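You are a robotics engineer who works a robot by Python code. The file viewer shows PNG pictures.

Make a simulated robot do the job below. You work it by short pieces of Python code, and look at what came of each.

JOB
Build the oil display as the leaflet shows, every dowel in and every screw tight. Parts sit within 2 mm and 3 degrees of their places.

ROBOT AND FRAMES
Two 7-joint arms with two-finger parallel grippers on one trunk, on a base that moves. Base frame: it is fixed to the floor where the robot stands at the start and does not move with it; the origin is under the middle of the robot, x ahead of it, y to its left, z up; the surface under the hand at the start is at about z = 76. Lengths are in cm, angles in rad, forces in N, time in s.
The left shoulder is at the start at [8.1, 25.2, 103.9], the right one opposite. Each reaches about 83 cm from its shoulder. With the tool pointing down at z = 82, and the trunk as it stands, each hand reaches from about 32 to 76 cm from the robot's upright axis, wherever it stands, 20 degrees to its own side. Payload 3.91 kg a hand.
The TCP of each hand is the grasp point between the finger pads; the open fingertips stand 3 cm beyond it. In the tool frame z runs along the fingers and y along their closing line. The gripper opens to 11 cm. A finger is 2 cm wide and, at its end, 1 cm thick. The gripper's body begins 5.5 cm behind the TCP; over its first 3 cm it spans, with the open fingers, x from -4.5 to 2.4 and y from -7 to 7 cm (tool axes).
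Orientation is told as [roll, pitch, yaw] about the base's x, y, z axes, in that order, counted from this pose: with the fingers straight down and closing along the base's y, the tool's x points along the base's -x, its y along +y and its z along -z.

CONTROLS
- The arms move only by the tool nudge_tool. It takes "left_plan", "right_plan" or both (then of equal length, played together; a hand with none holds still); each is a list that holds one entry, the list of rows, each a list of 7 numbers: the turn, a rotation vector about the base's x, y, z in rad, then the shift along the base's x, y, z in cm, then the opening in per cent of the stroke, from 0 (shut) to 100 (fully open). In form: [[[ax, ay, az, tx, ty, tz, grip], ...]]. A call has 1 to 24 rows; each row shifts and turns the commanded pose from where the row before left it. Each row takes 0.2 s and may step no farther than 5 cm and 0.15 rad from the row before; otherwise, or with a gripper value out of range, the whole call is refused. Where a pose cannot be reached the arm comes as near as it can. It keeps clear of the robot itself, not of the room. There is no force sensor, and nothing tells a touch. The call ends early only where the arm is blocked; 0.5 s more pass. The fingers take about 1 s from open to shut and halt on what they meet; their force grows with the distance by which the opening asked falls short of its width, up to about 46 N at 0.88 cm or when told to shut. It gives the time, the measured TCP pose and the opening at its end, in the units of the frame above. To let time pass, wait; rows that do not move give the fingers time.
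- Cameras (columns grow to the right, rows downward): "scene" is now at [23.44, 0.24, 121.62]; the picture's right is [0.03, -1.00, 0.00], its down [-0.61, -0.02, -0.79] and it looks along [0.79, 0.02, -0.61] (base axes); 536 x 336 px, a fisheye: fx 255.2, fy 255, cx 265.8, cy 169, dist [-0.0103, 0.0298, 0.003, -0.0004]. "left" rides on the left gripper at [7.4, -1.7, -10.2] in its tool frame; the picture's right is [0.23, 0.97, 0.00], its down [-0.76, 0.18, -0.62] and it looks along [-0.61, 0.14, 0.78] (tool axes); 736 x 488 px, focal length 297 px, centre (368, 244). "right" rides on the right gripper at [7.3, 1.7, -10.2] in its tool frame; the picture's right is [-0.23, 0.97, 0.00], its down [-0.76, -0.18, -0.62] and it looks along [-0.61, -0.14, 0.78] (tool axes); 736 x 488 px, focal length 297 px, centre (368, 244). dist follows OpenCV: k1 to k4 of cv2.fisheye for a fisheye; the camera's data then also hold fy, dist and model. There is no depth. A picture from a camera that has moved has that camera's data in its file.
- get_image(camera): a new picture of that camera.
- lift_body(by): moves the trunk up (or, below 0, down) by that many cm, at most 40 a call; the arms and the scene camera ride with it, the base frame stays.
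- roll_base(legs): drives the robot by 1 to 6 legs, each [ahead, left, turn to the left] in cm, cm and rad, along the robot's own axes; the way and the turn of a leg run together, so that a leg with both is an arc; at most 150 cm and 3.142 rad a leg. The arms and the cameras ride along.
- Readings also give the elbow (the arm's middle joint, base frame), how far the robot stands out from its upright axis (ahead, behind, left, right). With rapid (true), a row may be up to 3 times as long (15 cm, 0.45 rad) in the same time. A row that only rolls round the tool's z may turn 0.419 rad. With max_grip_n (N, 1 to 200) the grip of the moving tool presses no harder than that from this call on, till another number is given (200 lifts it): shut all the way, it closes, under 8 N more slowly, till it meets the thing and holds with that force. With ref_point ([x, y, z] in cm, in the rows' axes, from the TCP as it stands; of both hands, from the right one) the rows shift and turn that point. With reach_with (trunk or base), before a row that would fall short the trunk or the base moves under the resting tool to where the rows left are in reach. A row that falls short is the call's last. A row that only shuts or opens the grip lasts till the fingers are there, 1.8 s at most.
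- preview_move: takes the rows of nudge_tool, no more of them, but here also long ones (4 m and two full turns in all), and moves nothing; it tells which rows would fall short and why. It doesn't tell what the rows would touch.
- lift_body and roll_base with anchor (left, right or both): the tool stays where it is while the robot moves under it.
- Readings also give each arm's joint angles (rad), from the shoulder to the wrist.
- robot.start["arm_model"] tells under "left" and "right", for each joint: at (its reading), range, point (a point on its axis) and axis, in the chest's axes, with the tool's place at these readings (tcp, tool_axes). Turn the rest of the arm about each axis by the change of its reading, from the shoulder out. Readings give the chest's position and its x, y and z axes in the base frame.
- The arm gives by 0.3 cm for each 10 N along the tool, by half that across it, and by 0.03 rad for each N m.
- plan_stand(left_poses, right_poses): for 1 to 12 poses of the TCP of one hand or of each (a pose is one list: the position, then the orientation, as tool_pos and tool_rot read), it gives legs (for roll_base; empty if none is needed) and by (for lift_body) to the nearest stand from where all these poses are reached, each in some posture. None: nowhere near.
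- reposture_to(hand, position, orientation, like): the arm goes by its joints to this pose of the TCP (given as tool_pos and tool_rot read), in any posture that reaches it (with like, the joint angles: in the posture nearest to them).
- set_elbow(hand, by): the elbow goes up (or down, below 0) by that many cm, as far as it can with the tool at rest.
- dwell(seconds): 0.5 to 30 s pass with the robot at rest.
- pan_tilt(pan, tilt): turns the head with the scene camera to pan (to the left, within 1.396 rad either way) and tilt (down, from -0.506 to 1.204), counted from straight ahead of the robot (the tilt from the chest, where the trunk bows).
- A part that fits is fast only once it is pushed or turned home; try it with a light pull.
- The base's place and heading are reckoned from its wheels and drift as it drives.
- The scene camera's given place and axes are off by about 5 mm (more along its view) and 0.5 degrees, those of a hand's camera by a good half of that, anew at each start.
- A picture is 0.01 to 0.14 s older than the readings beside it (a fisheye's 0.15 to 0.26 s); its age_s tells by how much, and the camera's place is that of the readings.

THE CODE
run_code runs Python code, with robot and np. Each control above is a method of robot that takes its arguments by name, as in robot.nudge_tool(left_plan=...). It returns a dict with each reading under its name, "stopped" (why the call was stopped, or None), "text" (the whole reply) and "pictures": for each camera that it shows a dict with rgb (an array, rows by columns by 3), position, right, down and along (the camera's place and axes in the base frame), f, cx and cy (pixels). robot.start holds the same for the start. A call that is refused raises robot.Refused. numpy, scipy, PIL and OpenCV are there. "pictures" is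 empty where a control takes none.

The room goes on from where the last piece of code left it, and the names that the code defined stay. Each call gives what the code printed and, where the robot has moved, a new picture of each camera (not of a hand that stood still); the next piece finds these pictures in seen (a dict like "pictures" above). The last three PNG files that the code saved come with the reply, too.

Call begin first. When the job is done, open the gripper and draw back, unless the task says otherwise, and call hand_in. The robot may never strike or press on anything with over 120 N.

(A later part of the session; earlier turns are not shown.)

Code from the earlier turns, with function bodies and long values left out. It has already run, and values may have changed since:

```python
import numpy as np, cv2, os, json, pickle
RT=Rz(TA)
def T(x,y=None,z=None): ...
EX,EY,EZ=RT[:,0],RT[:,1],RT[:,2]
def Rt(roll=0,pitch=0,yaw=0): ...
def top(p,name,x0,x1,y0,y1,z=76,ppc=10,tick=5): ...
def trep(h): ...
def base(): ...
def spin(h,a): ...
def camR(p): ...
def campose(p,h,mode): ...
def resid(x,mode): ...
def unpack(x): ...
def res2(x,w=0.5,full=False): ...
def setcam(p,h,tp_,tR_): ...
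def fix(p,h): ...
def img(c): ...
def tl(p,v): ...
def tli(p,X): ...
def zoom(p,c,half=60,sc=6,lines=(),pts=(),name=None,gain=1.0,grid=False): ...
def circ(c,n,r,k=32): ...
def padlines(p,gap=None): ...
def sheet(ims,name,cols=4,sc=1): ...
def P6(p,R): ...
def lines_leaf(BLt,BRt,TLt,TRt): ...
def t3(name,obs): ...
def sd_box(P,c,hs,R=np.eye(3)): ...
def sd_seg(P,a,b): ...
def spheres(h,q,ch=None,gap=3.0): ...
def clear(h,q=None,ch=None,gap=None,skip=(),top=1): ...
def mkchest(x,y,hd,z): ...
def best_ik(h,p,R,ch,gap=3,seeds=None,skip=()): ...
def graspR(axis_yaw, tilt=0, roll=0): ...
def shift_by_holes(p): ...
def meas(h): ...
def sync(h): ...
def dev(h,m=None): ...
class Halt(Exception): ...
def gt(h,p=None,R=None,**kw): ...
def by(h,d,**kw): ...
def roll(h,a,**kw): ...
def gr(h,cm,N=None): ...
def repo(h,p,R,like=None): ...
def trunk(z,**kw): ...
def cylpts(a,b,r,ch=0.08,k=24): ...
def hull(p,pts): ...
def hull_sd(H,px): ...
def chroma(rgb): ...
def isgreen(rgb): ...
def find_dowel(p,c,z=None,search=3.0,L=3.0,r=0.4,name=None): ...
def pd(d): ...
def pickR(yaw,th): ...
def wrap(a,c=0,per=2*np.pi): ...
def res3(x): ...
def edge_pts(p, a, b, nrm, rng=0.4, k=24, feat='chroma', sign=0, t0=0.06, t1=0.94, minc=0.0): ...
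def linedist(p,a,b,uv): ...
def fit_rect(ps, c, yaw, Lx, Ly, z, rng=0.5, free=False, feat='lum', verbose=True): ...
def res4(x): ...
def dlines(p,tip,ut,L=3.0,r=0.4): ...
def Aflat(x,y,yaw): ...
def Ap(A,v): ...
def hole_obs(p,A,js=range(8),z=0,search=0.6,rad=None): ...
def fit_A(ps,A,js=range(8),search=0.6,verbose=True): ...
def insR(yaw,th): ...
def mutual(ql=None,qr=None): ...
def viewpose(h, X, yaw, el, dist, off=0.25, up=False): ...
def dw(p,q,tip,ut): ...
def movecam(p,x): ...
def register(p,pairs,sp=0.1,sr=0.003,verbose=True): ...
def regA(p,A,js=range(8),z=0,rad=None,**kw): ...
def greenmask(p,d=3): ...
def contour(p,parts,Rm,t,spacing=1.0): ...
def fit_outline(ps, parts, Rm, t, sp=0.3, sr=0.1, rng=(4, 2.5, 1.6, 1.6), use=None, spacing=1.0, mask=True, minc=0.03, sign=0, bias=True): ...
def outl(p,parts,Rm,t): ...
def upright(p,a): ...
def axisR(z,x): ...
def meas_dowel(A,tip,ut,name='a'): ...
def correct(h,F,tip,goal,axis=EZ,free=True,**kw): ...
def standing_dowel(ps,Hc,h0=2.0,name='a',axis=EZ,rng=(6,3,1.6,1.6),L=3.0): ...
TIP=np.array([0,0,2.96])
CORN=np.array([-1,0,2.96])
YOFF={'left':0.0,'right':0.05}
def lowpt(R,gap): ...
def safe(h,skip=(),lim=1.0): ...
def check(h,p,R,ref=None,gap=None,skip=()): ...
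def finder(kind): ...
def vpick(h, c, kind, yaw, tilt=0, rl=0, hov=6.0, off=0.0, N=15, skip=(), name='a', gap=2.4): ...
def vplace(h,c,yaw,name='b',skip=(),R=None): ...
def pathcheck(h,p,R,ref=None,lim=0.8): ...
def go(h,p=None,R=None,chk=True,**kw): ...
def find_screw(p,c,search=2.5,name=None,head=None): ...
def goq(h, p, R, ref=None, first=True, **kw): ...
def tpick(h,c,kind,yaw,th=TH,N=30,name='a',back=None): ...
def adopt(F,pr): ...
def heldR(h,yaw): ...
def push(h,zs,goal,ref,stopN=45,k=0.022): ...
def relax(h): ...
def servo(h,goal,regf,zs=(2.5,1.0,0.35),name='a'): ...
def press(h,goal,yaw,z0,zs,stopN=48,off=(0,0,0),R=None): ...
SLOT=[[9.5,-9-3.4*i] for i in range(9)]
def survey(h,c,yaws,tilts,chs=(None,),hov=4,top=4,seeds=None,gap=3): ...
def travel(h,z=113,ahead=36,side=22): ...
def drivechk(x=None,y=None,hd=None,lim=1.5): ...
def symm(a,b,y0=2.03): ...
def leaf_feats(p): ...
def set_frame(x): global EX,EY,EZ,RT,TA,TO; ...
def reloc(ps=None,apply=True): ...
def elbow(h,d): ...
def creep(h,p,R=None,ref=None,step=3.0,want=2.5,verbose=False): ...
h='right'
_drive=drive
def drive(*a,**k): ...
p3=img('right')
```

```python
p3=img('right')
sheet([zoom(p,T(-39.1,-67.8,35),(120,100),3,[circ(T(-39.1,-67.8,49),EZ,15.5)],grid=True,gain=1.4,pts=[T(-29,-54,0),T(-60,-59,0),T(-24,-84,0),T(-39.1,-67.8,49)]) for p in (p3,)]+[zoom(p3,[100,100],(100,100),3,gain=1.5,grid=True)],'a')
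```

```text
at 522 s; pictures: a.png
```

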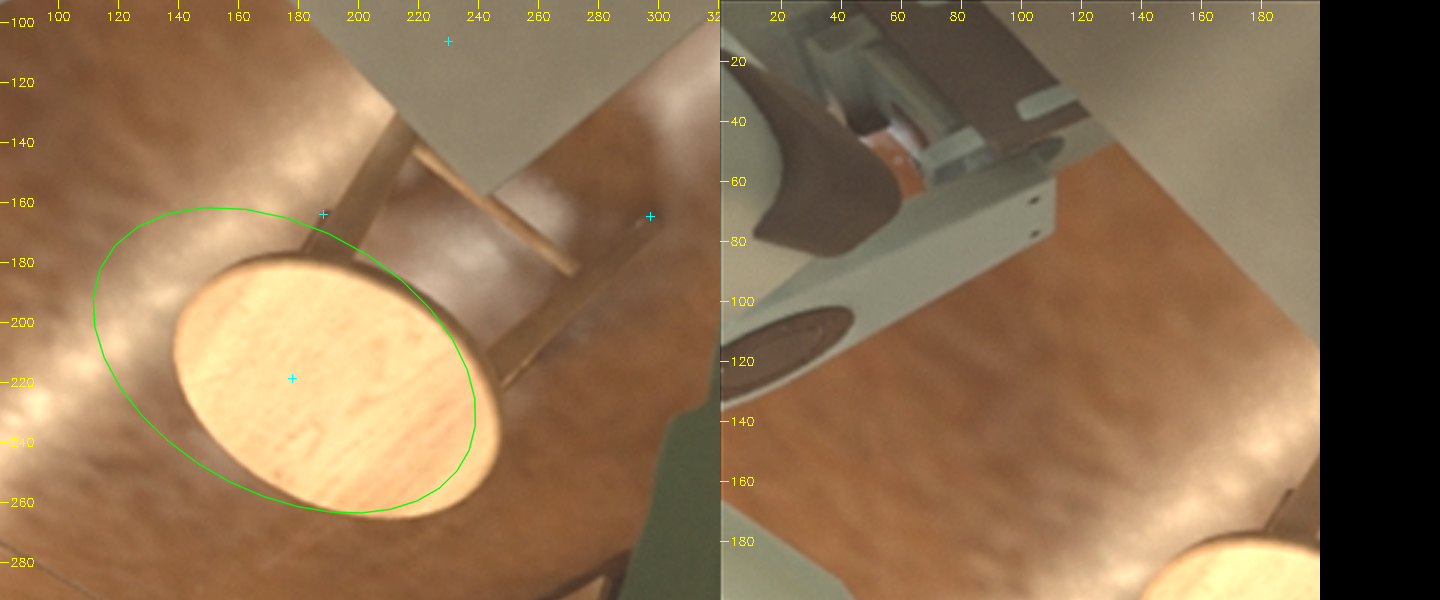

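```python
gt('right',[34,-62,113],Rt(0,-0.2,-0.6)); gt('right',[44,-52,114],graspR(0.3,0.2))
h='left'; gr(h,3.2); gt(h,[48,-18,112],graspR(-0.7)); gt(h,[49,-20,111],graspR(-1.57))
creep(h,T(48.9,-21.6,82.5),graspR(-1.57),ref=TIP)
vpick(h,[48.9,-21.0],'d',-1.57,fw=0.8)
creep(h,T(49,-20,112)); gt(h,[40,0,113],graspR(-0.7))
h='right'; gr(h,3.2); gt(h,[54,-39,111],graspR(0.7,0.2))
creep(h,T(56.2,-37.5,82.5),graspR(0.7,0.2),ref=TIP)
vpick(h,[56.4,-37.2],'d',0.7,tilt=0.2,fw=1.0,name='b')
creep(h,T(53,-40,112)); gt(h,[38,-50,113],graspR(0,0.2))
```

```text
creep [ 48.9 -21.6  82.5] [(5.4, 'leaflet', 'elbow'), (9.5, 'gusset', 'body')] q [ 2.    0.41 -1.7   1.61  1.51 -1.42 -0.35]
{'c': array([ 48.978, -21.236,  76.4  ]), 'yaw': np.float64(1.571), 'L': np.float64(2.935), 'r': np.float64(0.438), 'rms': np.float64(0.143)}
gap 0.62 0.61
creep [ 49. -20. 112.] [(14.5, 'wall', 'body'), (14.7, 'leaflet', 'finger')] q [ 2.44  0.4  -1.51  1.47  1.9  -1.8  -0.43]
creep [ 56.2 -37.5  82.5] [(4.7, 'leaflet', 'fore'), (8.6, 'wall', 'body')] q [ 1.91  0.4  -1.58  1.44  1.37 -1.3   0.35]
{'c': array([ 56.537, -37.375,  76.4  ]), 'yaw': np.float64(-2.464), 'L': np.float64(2.839), 'r': np.float64(0.423), 'rms': np.float64(0.095)}
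gap 0.69 0.69
creep [ 53. -40. 112.] [(11.4, 'wall', 'body'), (16.6, 'leaflet', 'upper')] q [ 2.31  0.44 -1.37  1.46  1.7  -1.71  0.38]
at 577 s; pictures: scene, right, left, a.png, b.png
```

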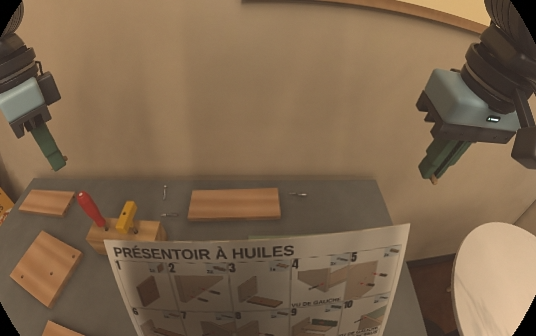

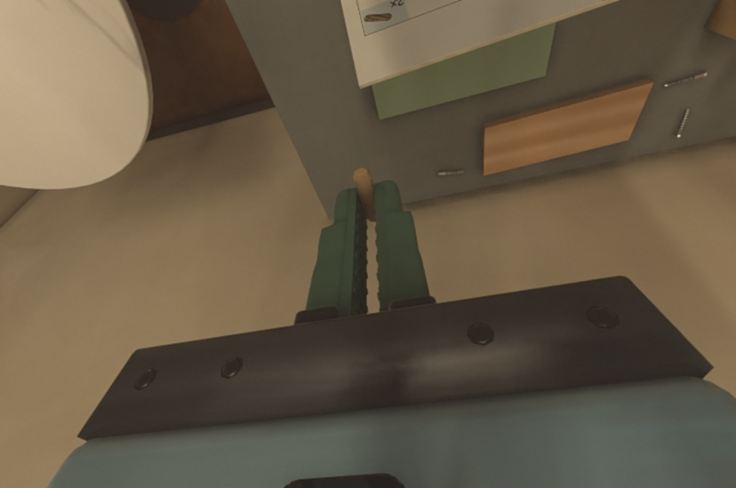

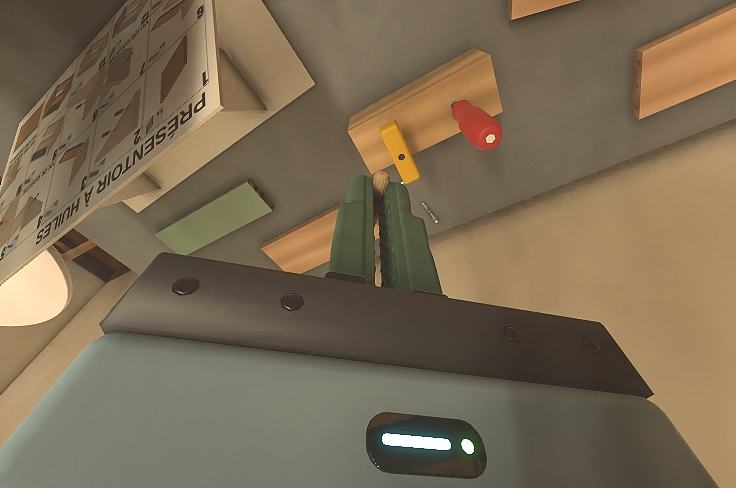

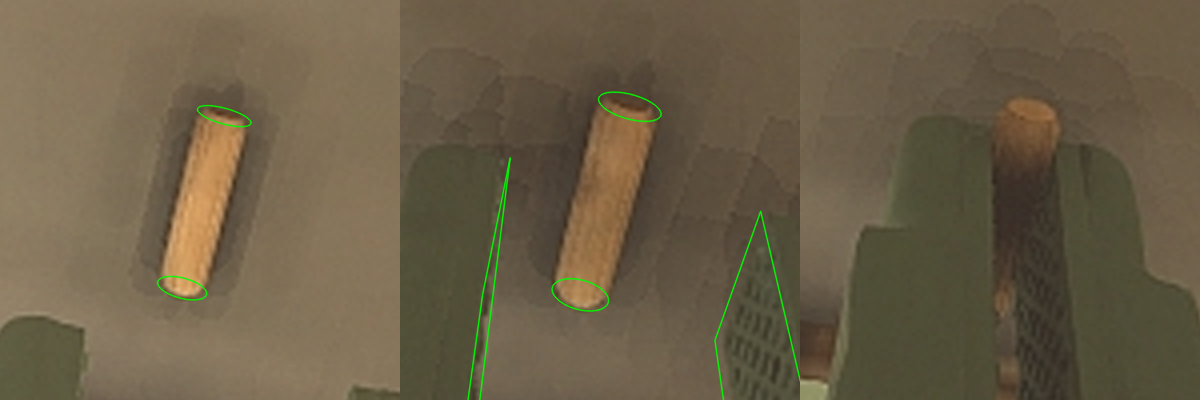

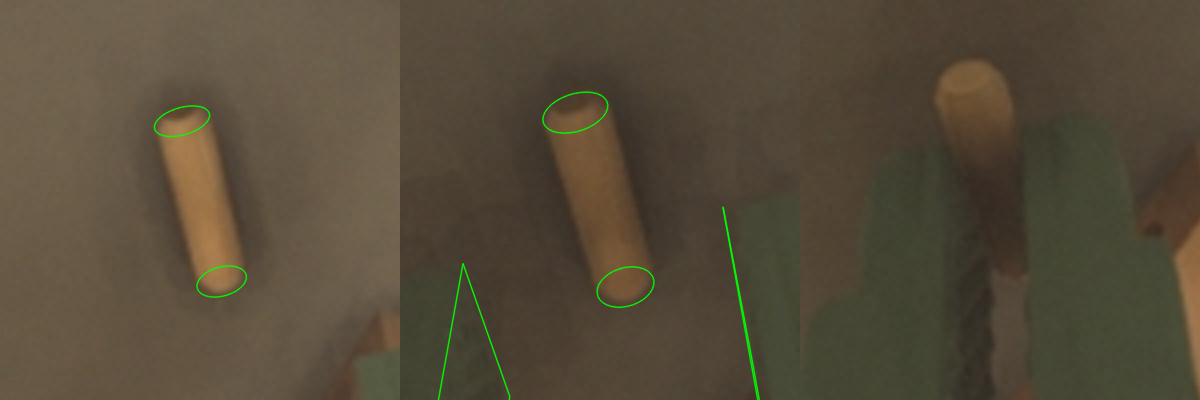

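```python
def backout(x=-31,y=-17):
    b,_=base()
    if b[1]<-21: drivechk(-7,-19)
    drivechk(x,y)
def goin(y):
    travel('right',z=116,ahead=34); travel('left',z=116,ahead=34)
    drivechk(-16,max(y,-19)); reloc(); drivechk(-3,y)
backout(); reloc()
gt('left',[10,-8,100],graspR(0)); vplace('left',SLOT[2],0,name=None); gt('left',[10,-2,100])
gt('right',[10,-36,98],graspR(0,0.2)); vplace('right',SLOT[6],0,name=None)
chs=[(-3,y,0,112.6) for y in (-28,-18)]
for k,h,c,yaws,tl_ in (('S4','left',[57.5,-4.2],[1.25,1.65,-1.49,-1.1,-1.9],[-0.5,-0.3,0.3,0.5]),('S5','left',[65.5,0],[-0.2,0.2,0.6],[0.3,0.5]),('S6','right',[65.4,-39],[0.8,1.0,1.2],[0.3,0.5,0.7])):
    print(k)
    res=[]
    for yaw in yaws: res+=survey(h,c,[yaw],tl_,chs,top=0,seeds=[[2.2,0.5,-2.0,1.4,1.7,-1.1,np.clip(1+yaw*(1 if h=='left' else -1),-2.8,2.8)]])
    res.sort(key=lambda r:-r[0][0]); [print('  ',r) for r in res[:4]]
```

```text
base (array([ -6.718, -18.984]), np.float64(-0.013004321575825484)) took 1.9
base (array([-31.105, -17.053]), np.float64(-0.0060043215758254775)) took 2.4
reloc [-0.066  0.058  0.004] 912 med 0.28
S4
   ((2.5, 'block', 'body'), (-3, -28, 0, 112.6), -1.49, -0.5, array([ 2.09,  0.21, -2.22,  1.07,  1.61, -1.43, -0.62]))
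   ((2.5, 'block', 'body'), (-3, -18, 0, 112.6), -1.49, -0.5, array([ 2.02, -0.04, -2.17,  0.83,  1.65, -1.51, -0.61]))
   ((2.1, 'block', 'body'), (-3, -28, 0, 112.6), 1.65, 0.5, array([ 2.09,  0.21, -2.22,  1.07,  1.61, -1.42,  2.52]))
   ((2.1, 'block', 'body'), (-3, -18, 0, 112.6), 1.65, 0.5, array([ 2.02, -0.04, -2.17,  0.83,  1.65, -1.51,  2.53]))
S5
   ((1.6, 'key', 'body'), (-3, -28, 0, 112.6), 0.6, 0.5, array([ 2.11,  0.44, -2.19,  1.24,  1.23, -0.97,  1.64]))
   ((1.6, 'key', 'body'), (-3, -18, 0, 112.6), 0.6, 0.5, array([ 2.08,  0.23, -2.16,  1.15,  1.28, -1.05,  1.74]))
   ((1.3, 'key', 'cam'), (-3, -28, 0, 112.6), 0.2, 0.3, array([ 2.07,  0.51, -2.08,  1.13,  1.55, -0.91,  0.9 ]))
   ((1.3, 'key', 'cam'), (-3, -18, 0, 112.6), 0.2, 0.3, array([ 2.06,  0.31, -2.08,  1.08,  1.53, -0.96,  1.07]))
S6
   ((2.5, 'wall', 'body'), (-3, -28, 0, 112.6), 0.8, 0.7, array([ 1.91,  0.51, -1.89,  1.27,  1.57, -0.45, -0.03]))
   ((2.5, 'wall', 'body'), (-3, -18, 0, 112.6), 0.8, 0.7, array([ 1.84,  0.7 , -1.77,  1.26,  1.78, -0.52, -0.41]))
   ((1.2, 'wall', 'body'), (-3, -28, 0, 112.6), 1.0, 0.7, array([ 1.81,  0.5 , -1.7 ,  1.14,  1.84, -0.61, -0.57]))
   ((1.2, 'wall', 'body'), (-3, -18, 0, 112.6), 1.0, 0.7, array([ 1.76,  0.67, -1.61,  1.11,  1.98, -0.71, -0.84]))
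at 596 s; pictures: scene, right, left
```

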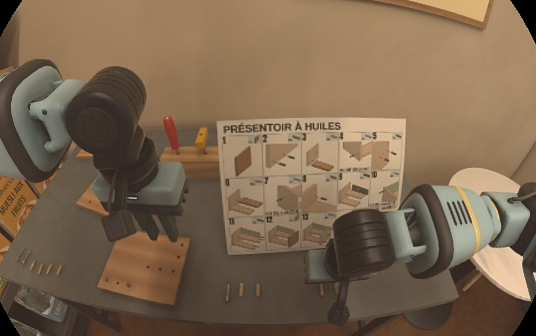

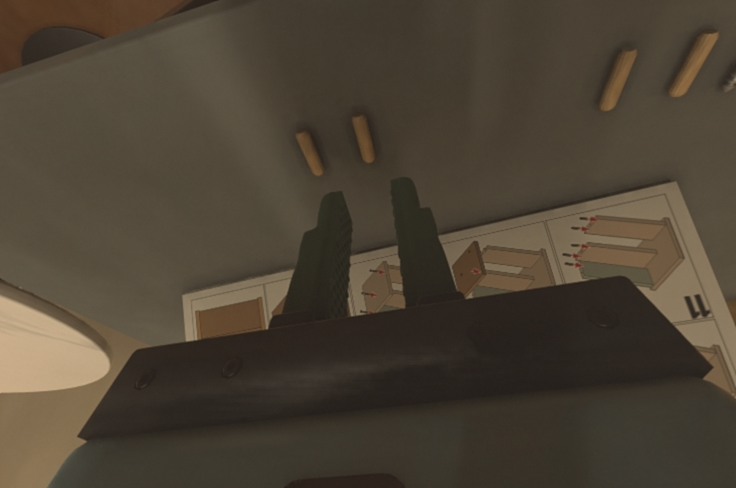

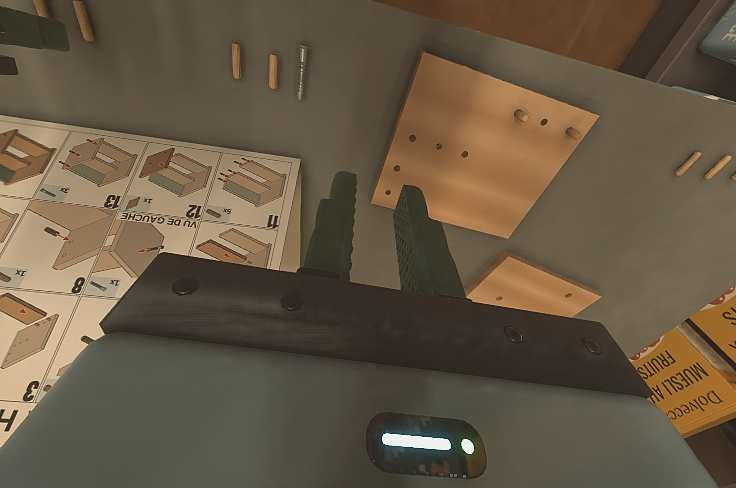

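```python
goin(-27)
h='left'; gr(h,3.2); gt(h,[52,-8,112],graspR(-0.7,-0.1)); R=graspR(-1.49,-0.45); gt(h,[57.5,-9,106],R,ref=TIP); trep(h)
hv=np.array([57.5,-4.2,76.5])-R[:,2]@RT*4-R[:,0]@RT*0.5
creep(h,T(hv),R,ref=TIP)
vpick(h,[57.5,-4.2],'s',-1.49,tilt=-0.45,fw=0.5,hov=4,off=-0.3)
creep(h,T(57,-9,106),ref=TIP); gt(h,[42,-2,114],graspR(-0.7,-0.2))
```

```text
base (array([-16.363, -18.952]), np.float64(-0.01600347859895329)) took 2.0
reloc [-0.028 -0.018  0.001] 392 med 0.41
base (array([ -2.932, -26.921]), np.float64(-0.013552426909787918)) took 1.7
left T [ 57.486 -10.138 108.69 ] [ 0.     0.45  -1.485] gap 3.19 q [2.52, 0.202, -1.962, 1.068, 1.796, -1.885, -0.749] elb [ 35.019   1.383 125.01 ] t 609.9
creep [57.7 -6.4 79.9] [(4.3, 'block', 'finger'), (5.3, 'wall', 'body')] q [ 2.14  0.24 -2.13  1.14  1.61 -1.48 -0.6 ]
{'c': array([57.725, -3.975, 76.4  ]), 'yaw': np.float64(1.55), 'score': np.float32(0.246)}
gap 0.54 0.6
creep [ 57.  -9. 106.] [(6.6, 'wall', 'body'), (15.8, 'leaflet', 'upper')] q [ 2.56  0.24 -1.98  1.17  1.79 -1.84 -0.8 ]
at 631 s; pictures: scene, right, left, a.png
```

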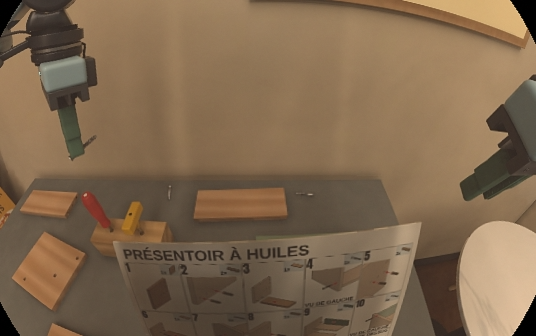

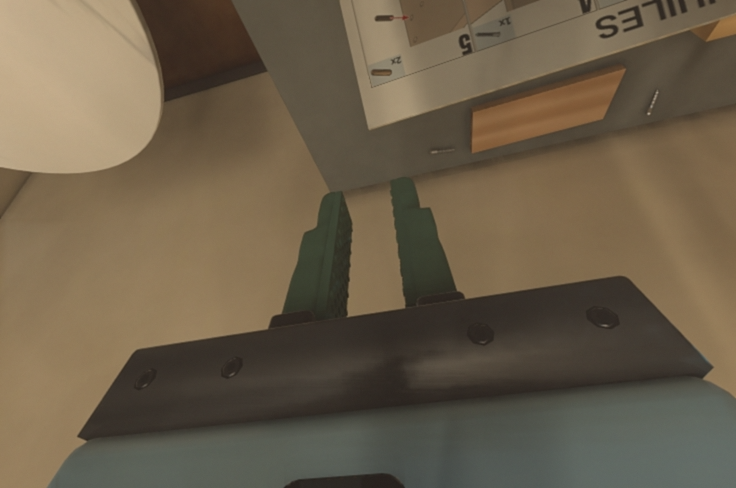

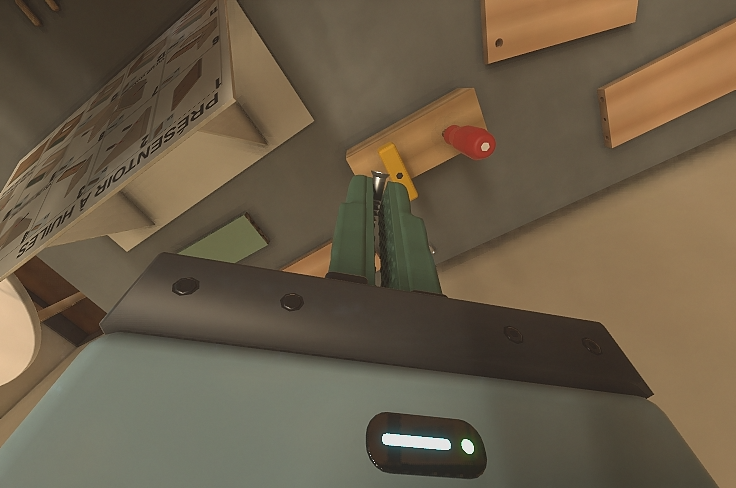

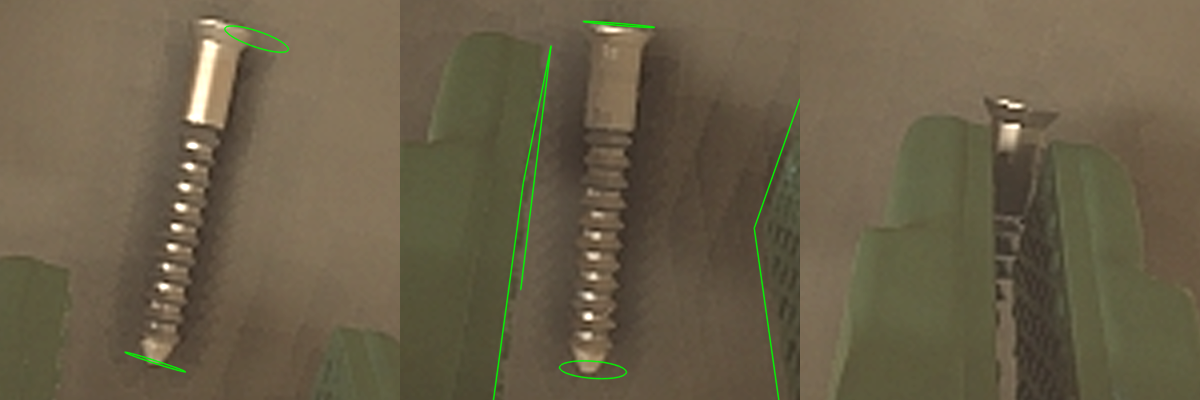

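```python
h='right'; gr(h,3.4); R=graspR(0.8,0.62); gt(h,[50,-52,113],graspR(0.4,0.4)); gt(h,[60,-44,104],R,ref=TIP); trep(h)
hv=np.array([65.4,-39,76.5])-R[:,2]@RT*5
creep(h,T(hv),R,ref=TIP)
vpick(h,[65.4,-38.8],'s',0.8,tilt=0.62,mis=-0.62,fw=0,hov=5,off=0,gap=3.0)
by(h,[-3,-2,2]); creep(h,T(56,-47,106),ref=TIP); gt(h,[40,-50,114],graspR(0.2,0.4))
```

```text
right T [ 58.615 -45.088 106.41 ] [ 0.002 -0.623  0.796] gap 3.38 q [2.056, 0.74, -1.225, 1.621, 1.532, -1.281, 0.07] elb [ 30.185 -73.27  111.74 ] t 635.2
creep [ 63.4 -41.1  80.6] [(4.1, 'wall', 'body'), (7.2, 'leaflet', 'fore')] q [ 1.71  0.61 -1.39  1.42  1.29 -0.88 -0.02]
{'c': array([ 65.425, -38.175,  76.4  ]), 'yaw': np.float64(1.35), 'score': np.float32(0.202)}
gap 0.0 0.0
Traceback (most recent call last):
  File "code76", line 5, in <module>
    vpick(h,[65.4,-38.8],'s',0.8,tilt=0.62,mis=-0.62,fw=0,hov=5,off=0,gap=3.0)
    ~~~~~^^^^^^^^^^^^^^^^^^^^^^^^^^^^^^^^^^^^^^^^^^^^^^^^^^^^^^^^^^^^^^^^^^^^^
Halt
at 648 s; pictures: scene, right, a.png
```

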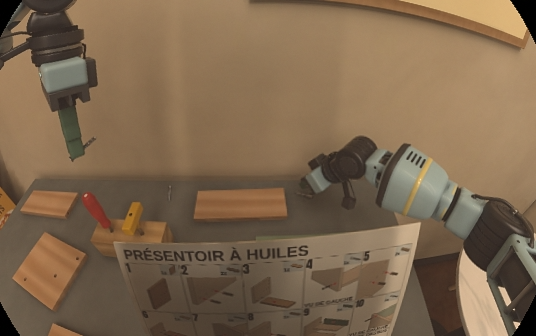

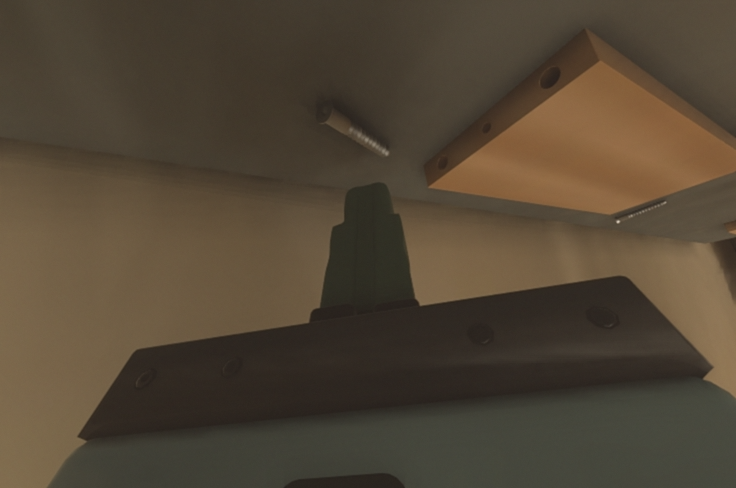

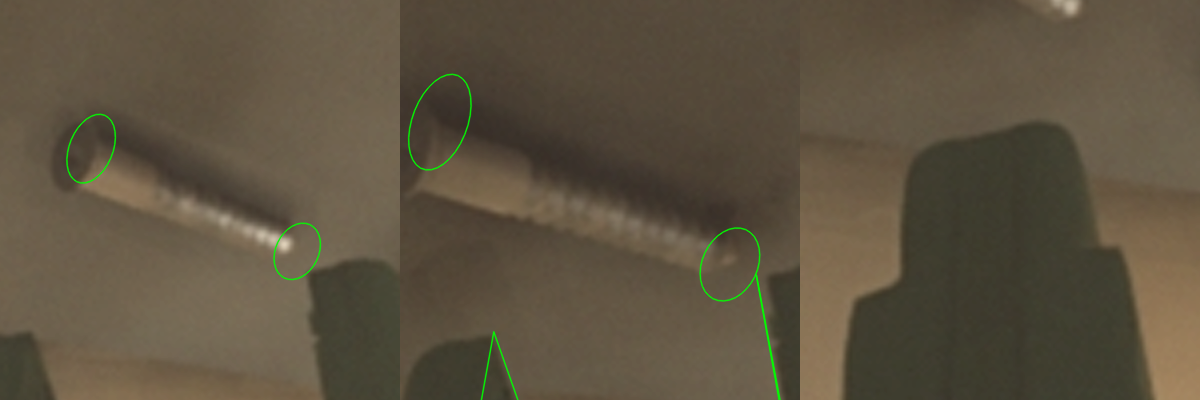

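```python
pa=img(h); gr(h,3.4); gt(h,[63,-41,86],graspR(0.7,0.35),ref=TIP); pb=img(h); print(clear(h,top=2))
sheet([np.array(top(p,None,60,71,-45,-32,z=76.4,ppc=45,tick=1)) for p in (pa,pb)],'a'); pd(find_screw(pb,[65.4,-38.8]))
```

```text
[(3.0, 'wall', 'body'), (7.4, 'leaflet', 'elbow')]
{'c': array([ 65.075, -38.575,  76.4  ]), 'yaw': np.float64(1.225), 'score': np.float32(0.242)}
at 650 s; pictures: scene, right, a.png
```

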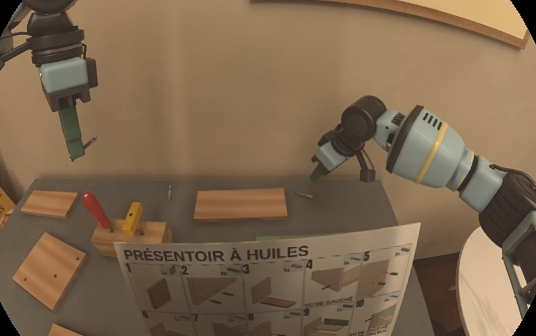

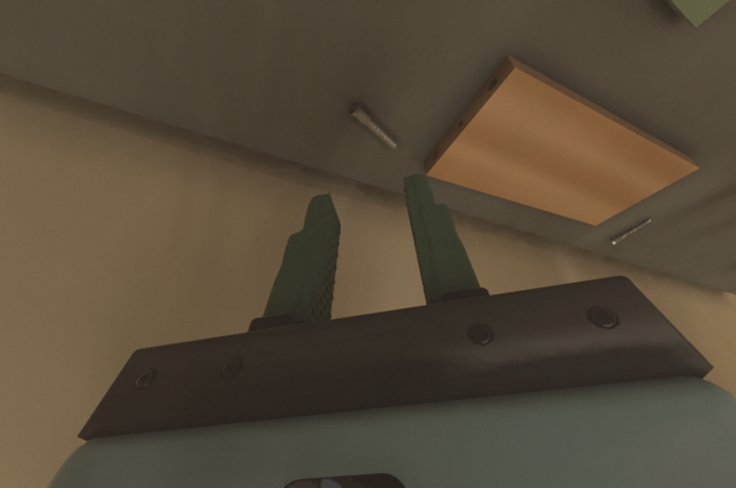

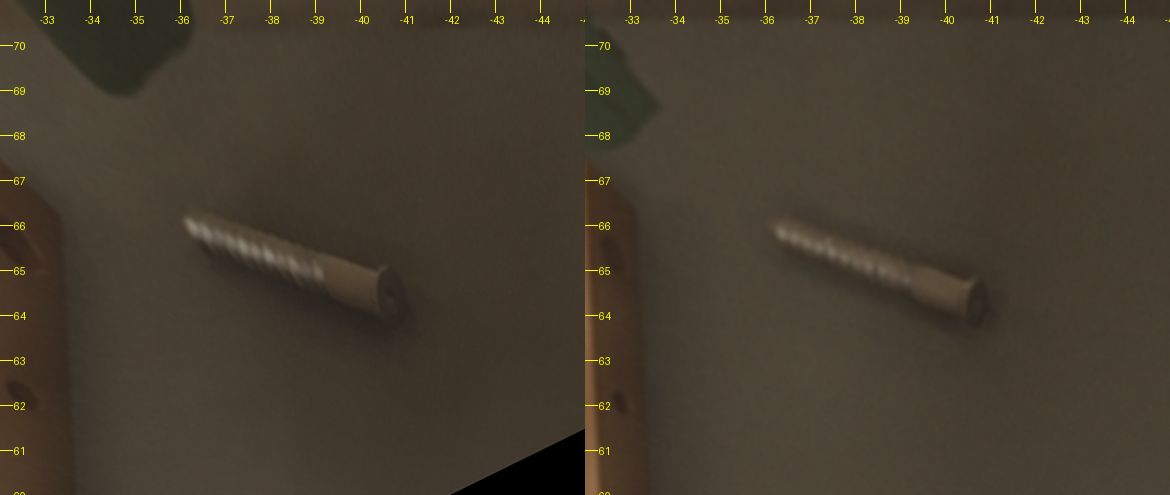

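```python
gr(h,0); R=graspR(0,0.3); CP=np.array([1,0.05,2.96])
print(check(h,T(65.9,-40.7,76.12),R,CP))
creep(h,T(65.5,-40.7,80),R,ref=CP); gt(h,[65.9,-40.7,77.2],ref=CP); gt(h,[65.9,-40.7,76.12],ref=CP,free=False); print(clear(h,top=2))
gt(h,[61.0,-39.6,76.12],ref=CP,step=0.4,free=False)
by(h,[0.4,-0.3,0],free=False); by(h,[0,0,4]); by(h,[2,1,0]); p=img(h)
d=find_screw(p,[63,-37.5],name='a'); pd(d)
```

```text
(np.float64(2.1337819451450942e-05), (1.3, 'leaflet', 'elbow'), array([ 1.79,  0.24, -1.49,  0.95,  1.14, -1.2 ,  0.75]))
creep [ 65.5 -40.7  80. ] [(2.4, 'leaflet', 'elbow'), (2.6, 'wall', 'body')] q [ 1.84  0.28 -1.48  1.04  1.15 -1.27  0.79]
[(1.4, 'leaflet', 'elbow'), (2.3, 'wall', 'body')]
{'c': array([ 62.975, -37.425,  76.4  ]), 'yaw': np.float64(0.425), 'score': np.float32(0.28)}
at 661 s; pictures: scene, right, a.png
```

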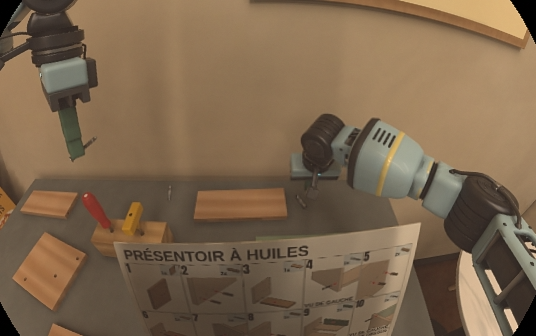

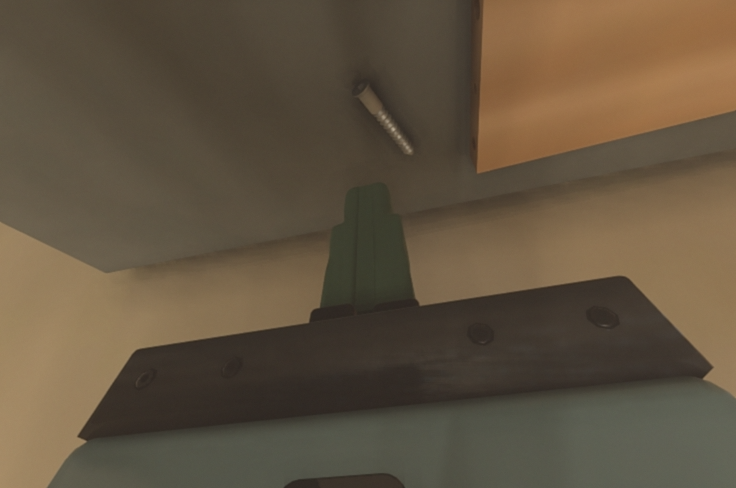

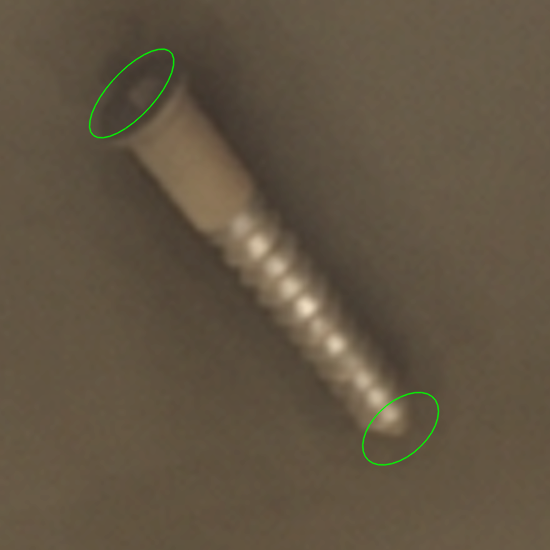

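```python
vpick(h,[63,-37.4],'s',0.43,tilt=0.3,fw=0.5,hov=4,off=-0.9)
by(h,[-2,-2,2]); creep(h,T(56,-44,106),ref=TIP); gt(h,[40,-50,114],graspR(0.1,0.3))
backout(); reloc()
gt('right',[10,-34,98],graspR(0,0.3)); vplace('right',SLOT[5],0,name=None); gt('right',[8,-45,102],graspR(0,0.2))
gt('left',[8,-12,100],graspR(0,-0.3)); print(check('left',T(9.5,-19.2,76.3),graspR(0,-0.45),TIP))
p=vplace('left',SLOT[3],0,name='b'); gt('left',[8,-8,100],graspR(0))
```

```text
{'c': array([ 62.925, -37.375,  76.4  ]), 'yaw': np.float64(0.425), 'score': np.float32(0.211)}
gap 0.56 0.61
creep [ 56. -44. 106.] [(10.9, 'wall', 'body'), (14.0, 'leaflet', 'cam')] q [ 2.2   0.6  -1.29  1.58  1.52 -1.67  0.54]
base (array([ -6.582, -19.519]), np.float64(-0.014552426909787919)) took 1.7
base (array([-31.435, -16.683]), np.float64(-0.009552426909787914)) took 2.4
reloc [0.157 0.272 0.004] 894 med 0.33
(np.float64(4.9308383480885735e-05), (3.3, 'leaflet', 'body'), array([ 2.06,  0.04, -2.06,  1.35,  2.13, -1.26,  1.12]))
at 698 s; pictures: scene, right, left, a.png, b.png
```

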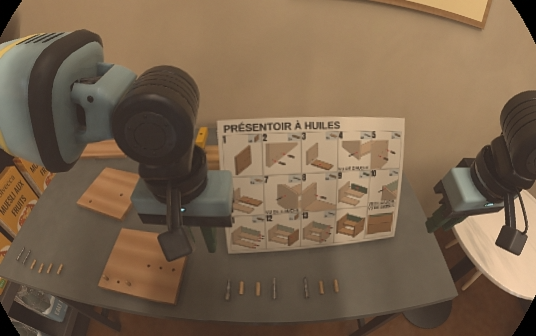

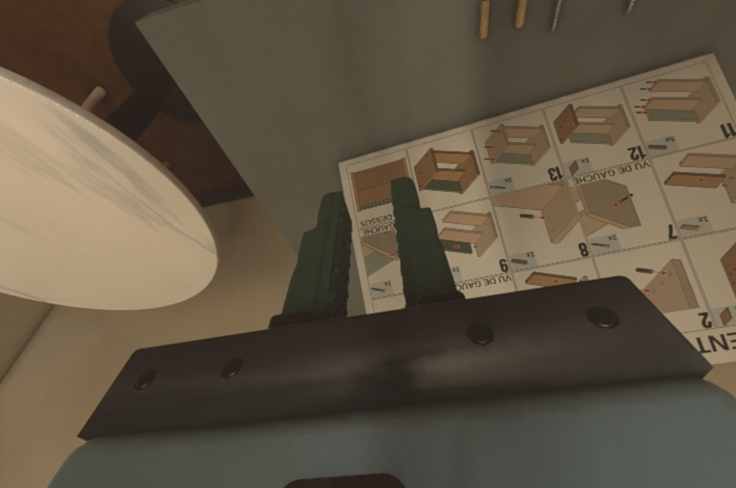

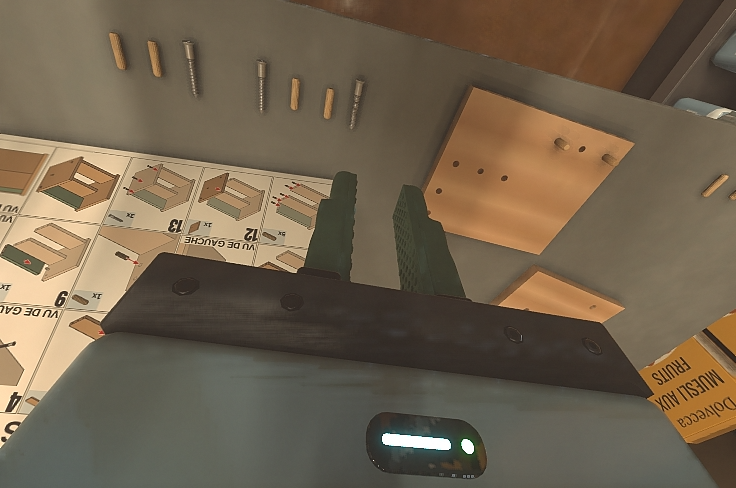

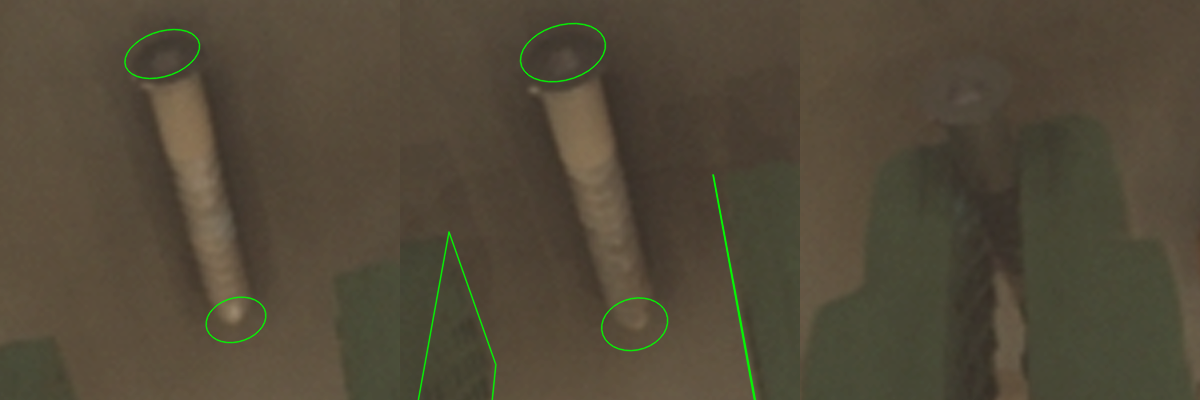

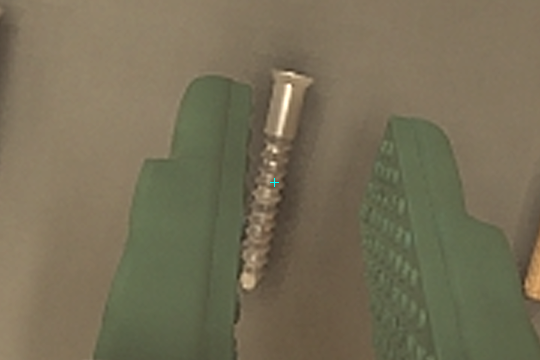

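```python
goin(-27)
sd=lambda q7:[[2.2,0.5,-2.0,1.4,1.7,-1.1,q7]]
print('S5'); _=survey('left',[65.5,0],[0.2-np.pi,0.4-np.pi],[-0.4,-0.5,-0.6],top=3,seeds=sd(-2.2))
print('rail'); _=survey('right',[48.3,-38],[1.57],[0,0.3,0.6],top=3,seeds=sd(-0.5),gap=9)
print('shelf2'); _=survey('left',[61.7,-21.3],[-1.53],[0,0.3,0.6],top=3,seeds=sd(-0.8),gap=11)
gt('right',[50,-42,110],graspR(0.7,0.1)); pr=img('right'); gt('left',[52,-8,110],graspR(-0.7,0.0)); pl=img('left')
xr,Lr=fit_rect([pr],[48.3,-38],1.585,24,6.6,77.6,free=True,rng=0.8); xs,Ls=fit_rect([pr,pl],[61.8,-21.5],1.62,24,9.6,77.6,free=True,rng=0.8)
sheet([zoom(pr,[368,150],(368,150),1.5,Lr+Ls),zoom(pl,[368,150],(368,150),1.5,Lr+Ls)],'a',1)
```

```text
base (array([-16.202, -19.526]), np.float64(-0.0119917697871198)) took 2.0
reloc [-0.028  0.108  0.004] 390 med 0.33
base (array([ -3.117, -27.107]), np.float64(-0.016715929135181218)) took 2.0
S5
   ((1.3, 'key', 'body'), None, -2.74, -0.4, array([ 2.1 ,  0.51, -2.13,  1.24,  1.34, -0.93, -1.8 ]))
   ((1.2, 'red', 'fore'), None, -2.94, -0.4, array([ 2.09,  0.55, -2.12,  1.28,  1.35, -0.85, -2.02]))
   ((0.1, 'red', 'fore'), None, -2.94, -0.5, array([ 2.08,  0.59, -2.1 ,  1.37,  1.14, -0.84, -1.85]))
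rail
   ((3.9, 'gusset', 'finger'), None, 1.57, 0.6, array([ 1.89,  0.72, -1.83,  1.64,  1.89, -0.76, -0.89]))
   ((2.1, 'leaflet', 'fore'), None, 1.57, 0, array([ 2.12,  0.37, -2.06,  1.6 ,  1.61, -1.1 , -0.39]))
   ((1.9, 'leaflet', 'fore'), None, 1.57, 0.3, array([ 2.05,  0.56, -1.98,  1.66,  1.69, -0.89, -0.57]))
shelf2
   ((1.8, 'wall', 'body'), None, -1.53, 0.3, array([ 1.93,  0.2 , -1.84,  0.88,  1.91, -1.07, -0.93]))
   ((1.3, 'red', 'elbow'), None, -1.53, 0.6, array([ 1.82,  0.34, -1.66,  0.93,  2.05, -0.97, -1.15]))
   ((-0.1, 'leaflet', 'upper'), None, -1.53, 0, array([ 1.96,  0.  , -1.95,  0.69,  1.81, -1.25, -0.84]))
Traceback (most recent call last):
  File "code80", line 8, in <module>
    xr,Lr=fit_rect([pr],[48.3,-38],1.585,24,6.6,77.6,free=True,rng=0.8); xs,Ls=fit_rect([pr,pl],[61.8,-21.5],1.62,24,9.6,77.6,free=True,rng=0.8)
          ~~~~~~~~^^^^^^^^^^^^^^^^^^^^^^^^^^^^^^^^^^^^^^^^^^^^^^^^^^^^^
ValueError: need at least one array to concatenate
at 710 s; pictures: scene, right, left
```

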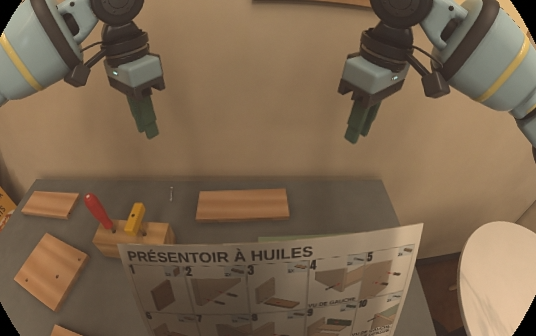

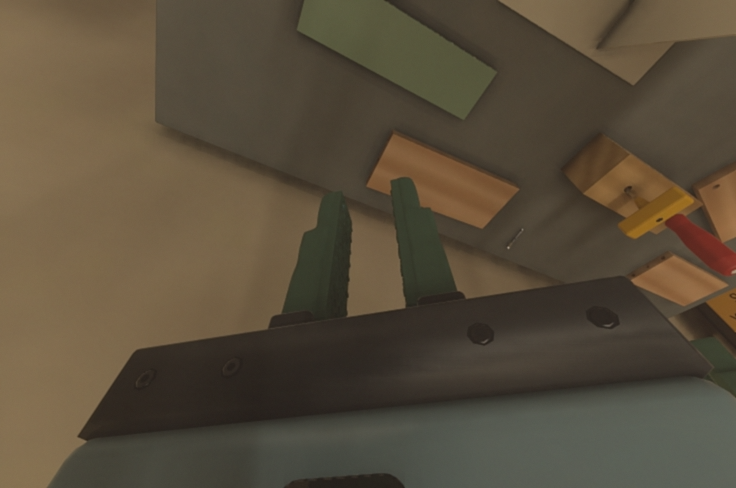

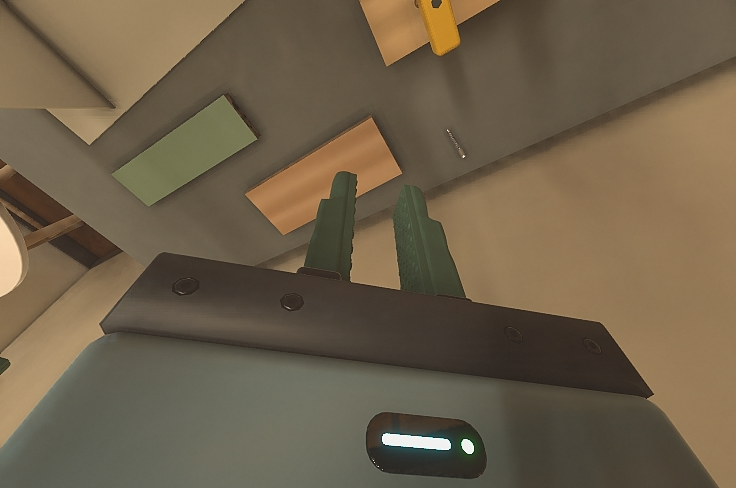

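```python
h20=r'''
def fingermask(p,others=()):
    m=np.zeros(p['rgb'].shape[:2],np.uint8)
    for q in (p,)+tuple(others):
        if 'tp' not in q: continue
        g=q['gap']/2; yo=YOFF[q['h']]
        boxes=[[[x,yo+s*y,z] for x in(-1.12,1.12) for y,z in((g-0.08,3.1),(g+1.2,3.1),(g+1.75,1.4),(g+1.9,-5.5),(g-0.08,-5.5))] for s in(1,-1)]
        if q is not p: boxes.append([[x,y,z] for x in(-4.6,2.6) for y in(-7.2,7.2) for z in(-5.2,-14)])
        for b in boxes:
            W=tl(q,b)
            if ((W-p['position'])@p['along']).min()>0.5: cv2.fillConvexPoly(m,np.clip(hull(p,W),-3000,3000).round().astype(np.int32),1)
    if p.get('h')=='left': cv2.fillPoly(m,[np.array([[70,300],[130,236],[600,316],[660,395],[736,450],[736,488],[0,488],[0,430]],np.int32)],1)
    if p.get('h')=='right': cv2.fillPoly(m,[np.array([[45,488],[115,338],[640,258],[686,295],[736,390],[736,488]],np.int32)],1)
    return cv2.dilate(m,np.ones((3,3)))>0
def greenmask(p,d=3):
    if 'mask' not in p: p['mask']=fingermask(p)
    return p['mask']
def pair(pl,pr):
    pl['mask']=fingermask(pl,(pr,)); pr['mask']=fingermask(pr,(pl,)); return pl,pr
'''
open('h20.py','w').write(h20); exec(h20)
src=open('h9.py').read().replace("G=cv2.dilate(isgreen(p['rgb']).astype(np.uint8),np.ones((3,3)))","G=greenmask(p)"); open('h9.py','w').write(src); exec(src)
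xr,Lr=fit_rect([pr,pl],[48.3,-38],1.585,24,6.6,77.6,free=True,rng=0.8); xs,Ls=fit_rect([pr,pl],[61.8,-21.5],1.62,24,9.6,77.6,free=True,rng=0.8)
q=dict(pl); q['rgb']=np.where(greenmask(pl)[...,None],pl['rgb']//2+np.array([0,0,100],np.uint8),pl['rgb'])
sheet([zoom(q,[368,170],(368,170),1.5,Lr+Ls)],'a',1)
```

```text
rect [ 47.912 -37.661   1.589  23.811   6.627] edges [(0, 16), (1, 9), (2, 24), (3, 24), (0, 24), (1, 24), (2, 24), (3, 24)] med 0.13
rect [ 61.262 -21.429   1.621  23.887   9.633] edges [(0, 24), (1, 24), (2, 11), (3, 24), (0, 24), (1, 24), (2, 10), (3, 24)] med 0.09
at 710 s; pictures: a.png
```

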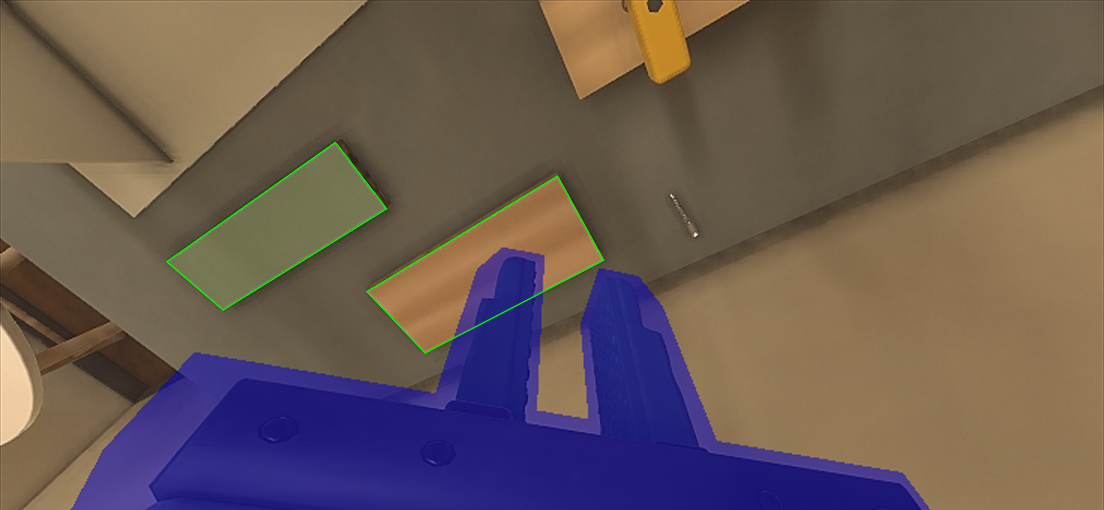

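```python
h='left'; gr(h,3.2); R=graspR(-2.85,-0.42)
goq(h,T(61,-4,106),R,ref=TIP); trep(h); print(clear(h,top=3))
creep(h,T(64.3,-2.5,92),R,ref=TIP); p=img(h); d=find_screw(p,[65.5,0]); pd(d)
print(check(h,T(d['c'][0]+0.2,d['c'][1],76.1),R,CORN))
zoom(p,T(d['c']),60,4,d['lines'],name='a')
```

```text
left T [ 59.827  -4.464 108.78 ] [ 0.     0.421 -2.851] gap 3.18 q [2.396, 0.639, -1.625, 1.52, 1.436, -1.564, -1.969] elb [ 31.701  15.363 120.85 ] t 714.5
[(6.3, 'wall', 'cam'), (18.1, 'key', 'finger'), (18.5, 'red', 'finger')]
creep [64.3 -2.5 92. ] [(3.0, 'wall', 'cam'), (8.9, 'key', 'body')] q [ 2.2   0.65 -1.75  1.48  1.29 -1.31 -1.95]
{'c': array([66.325, -0.325, 76.4  ]), 'yaw': np.float64(0.2), 'score': np.float32(0.239)}
(np.float64(1.1935939011787643e-05), (-0.2, 'wall', 'cam'), array([ 1.94,  0.55, -1.82,  1.19,  1.18, -1.02, -2.01]))
at 718 s; pictures: scene, left, a.png
```

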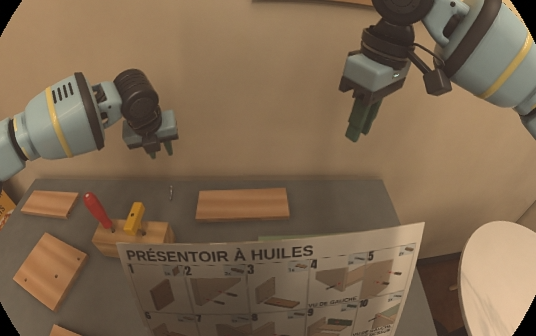

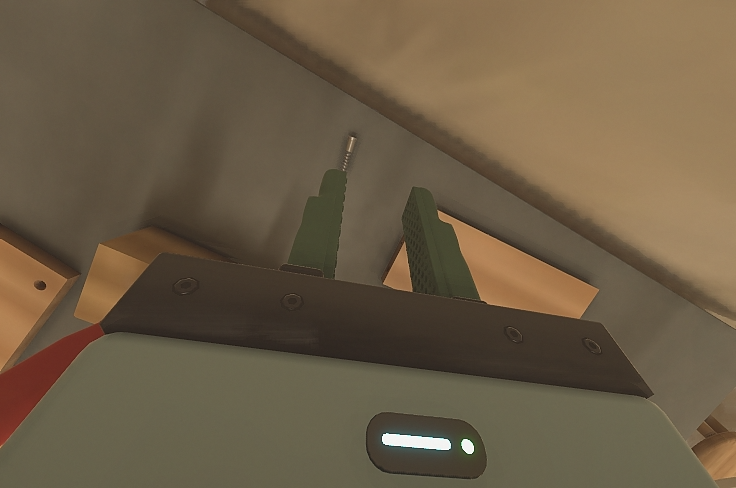

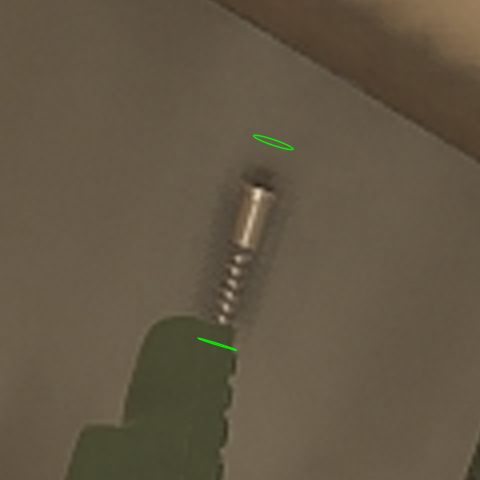

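```python
R=graspR(0.2-np.pi+0.06,-0.42); c=np.array([65.1,-0.57,0])
creep(h,T(c+[0,0,80]),R,ref=CORN,want=2.0,step=2.5); p=img(h); z1=zoom(p,T(c+[0,0,76.4]),60,4,padlines(p),pts=[T(c+[0,0,76.4])])
print(check(h,T(c+[0,0,76.07]),R,CORN))
sheet([z1,np.array(top(p,None,61,71,-5,5,z=76.4,ppc=45,tick=1))],'a')
```

```text
creep [65.1 -0.6 80. ] [(1.2, 'wall', 'cam'), (2.5, 'red', 'fore')] q [ 2.01  0.62 -1.81  1.34  1.19 -1.09 -2.  ]
(np.float64(2.1953635942983627e-06), (-0.0, 'red', 'fore'), array([ 1.95,  0.59, -1.82,  1.28,  1.16, -1.03, -1.99]))
at 721 s; pictures: scene, left, a.png
```

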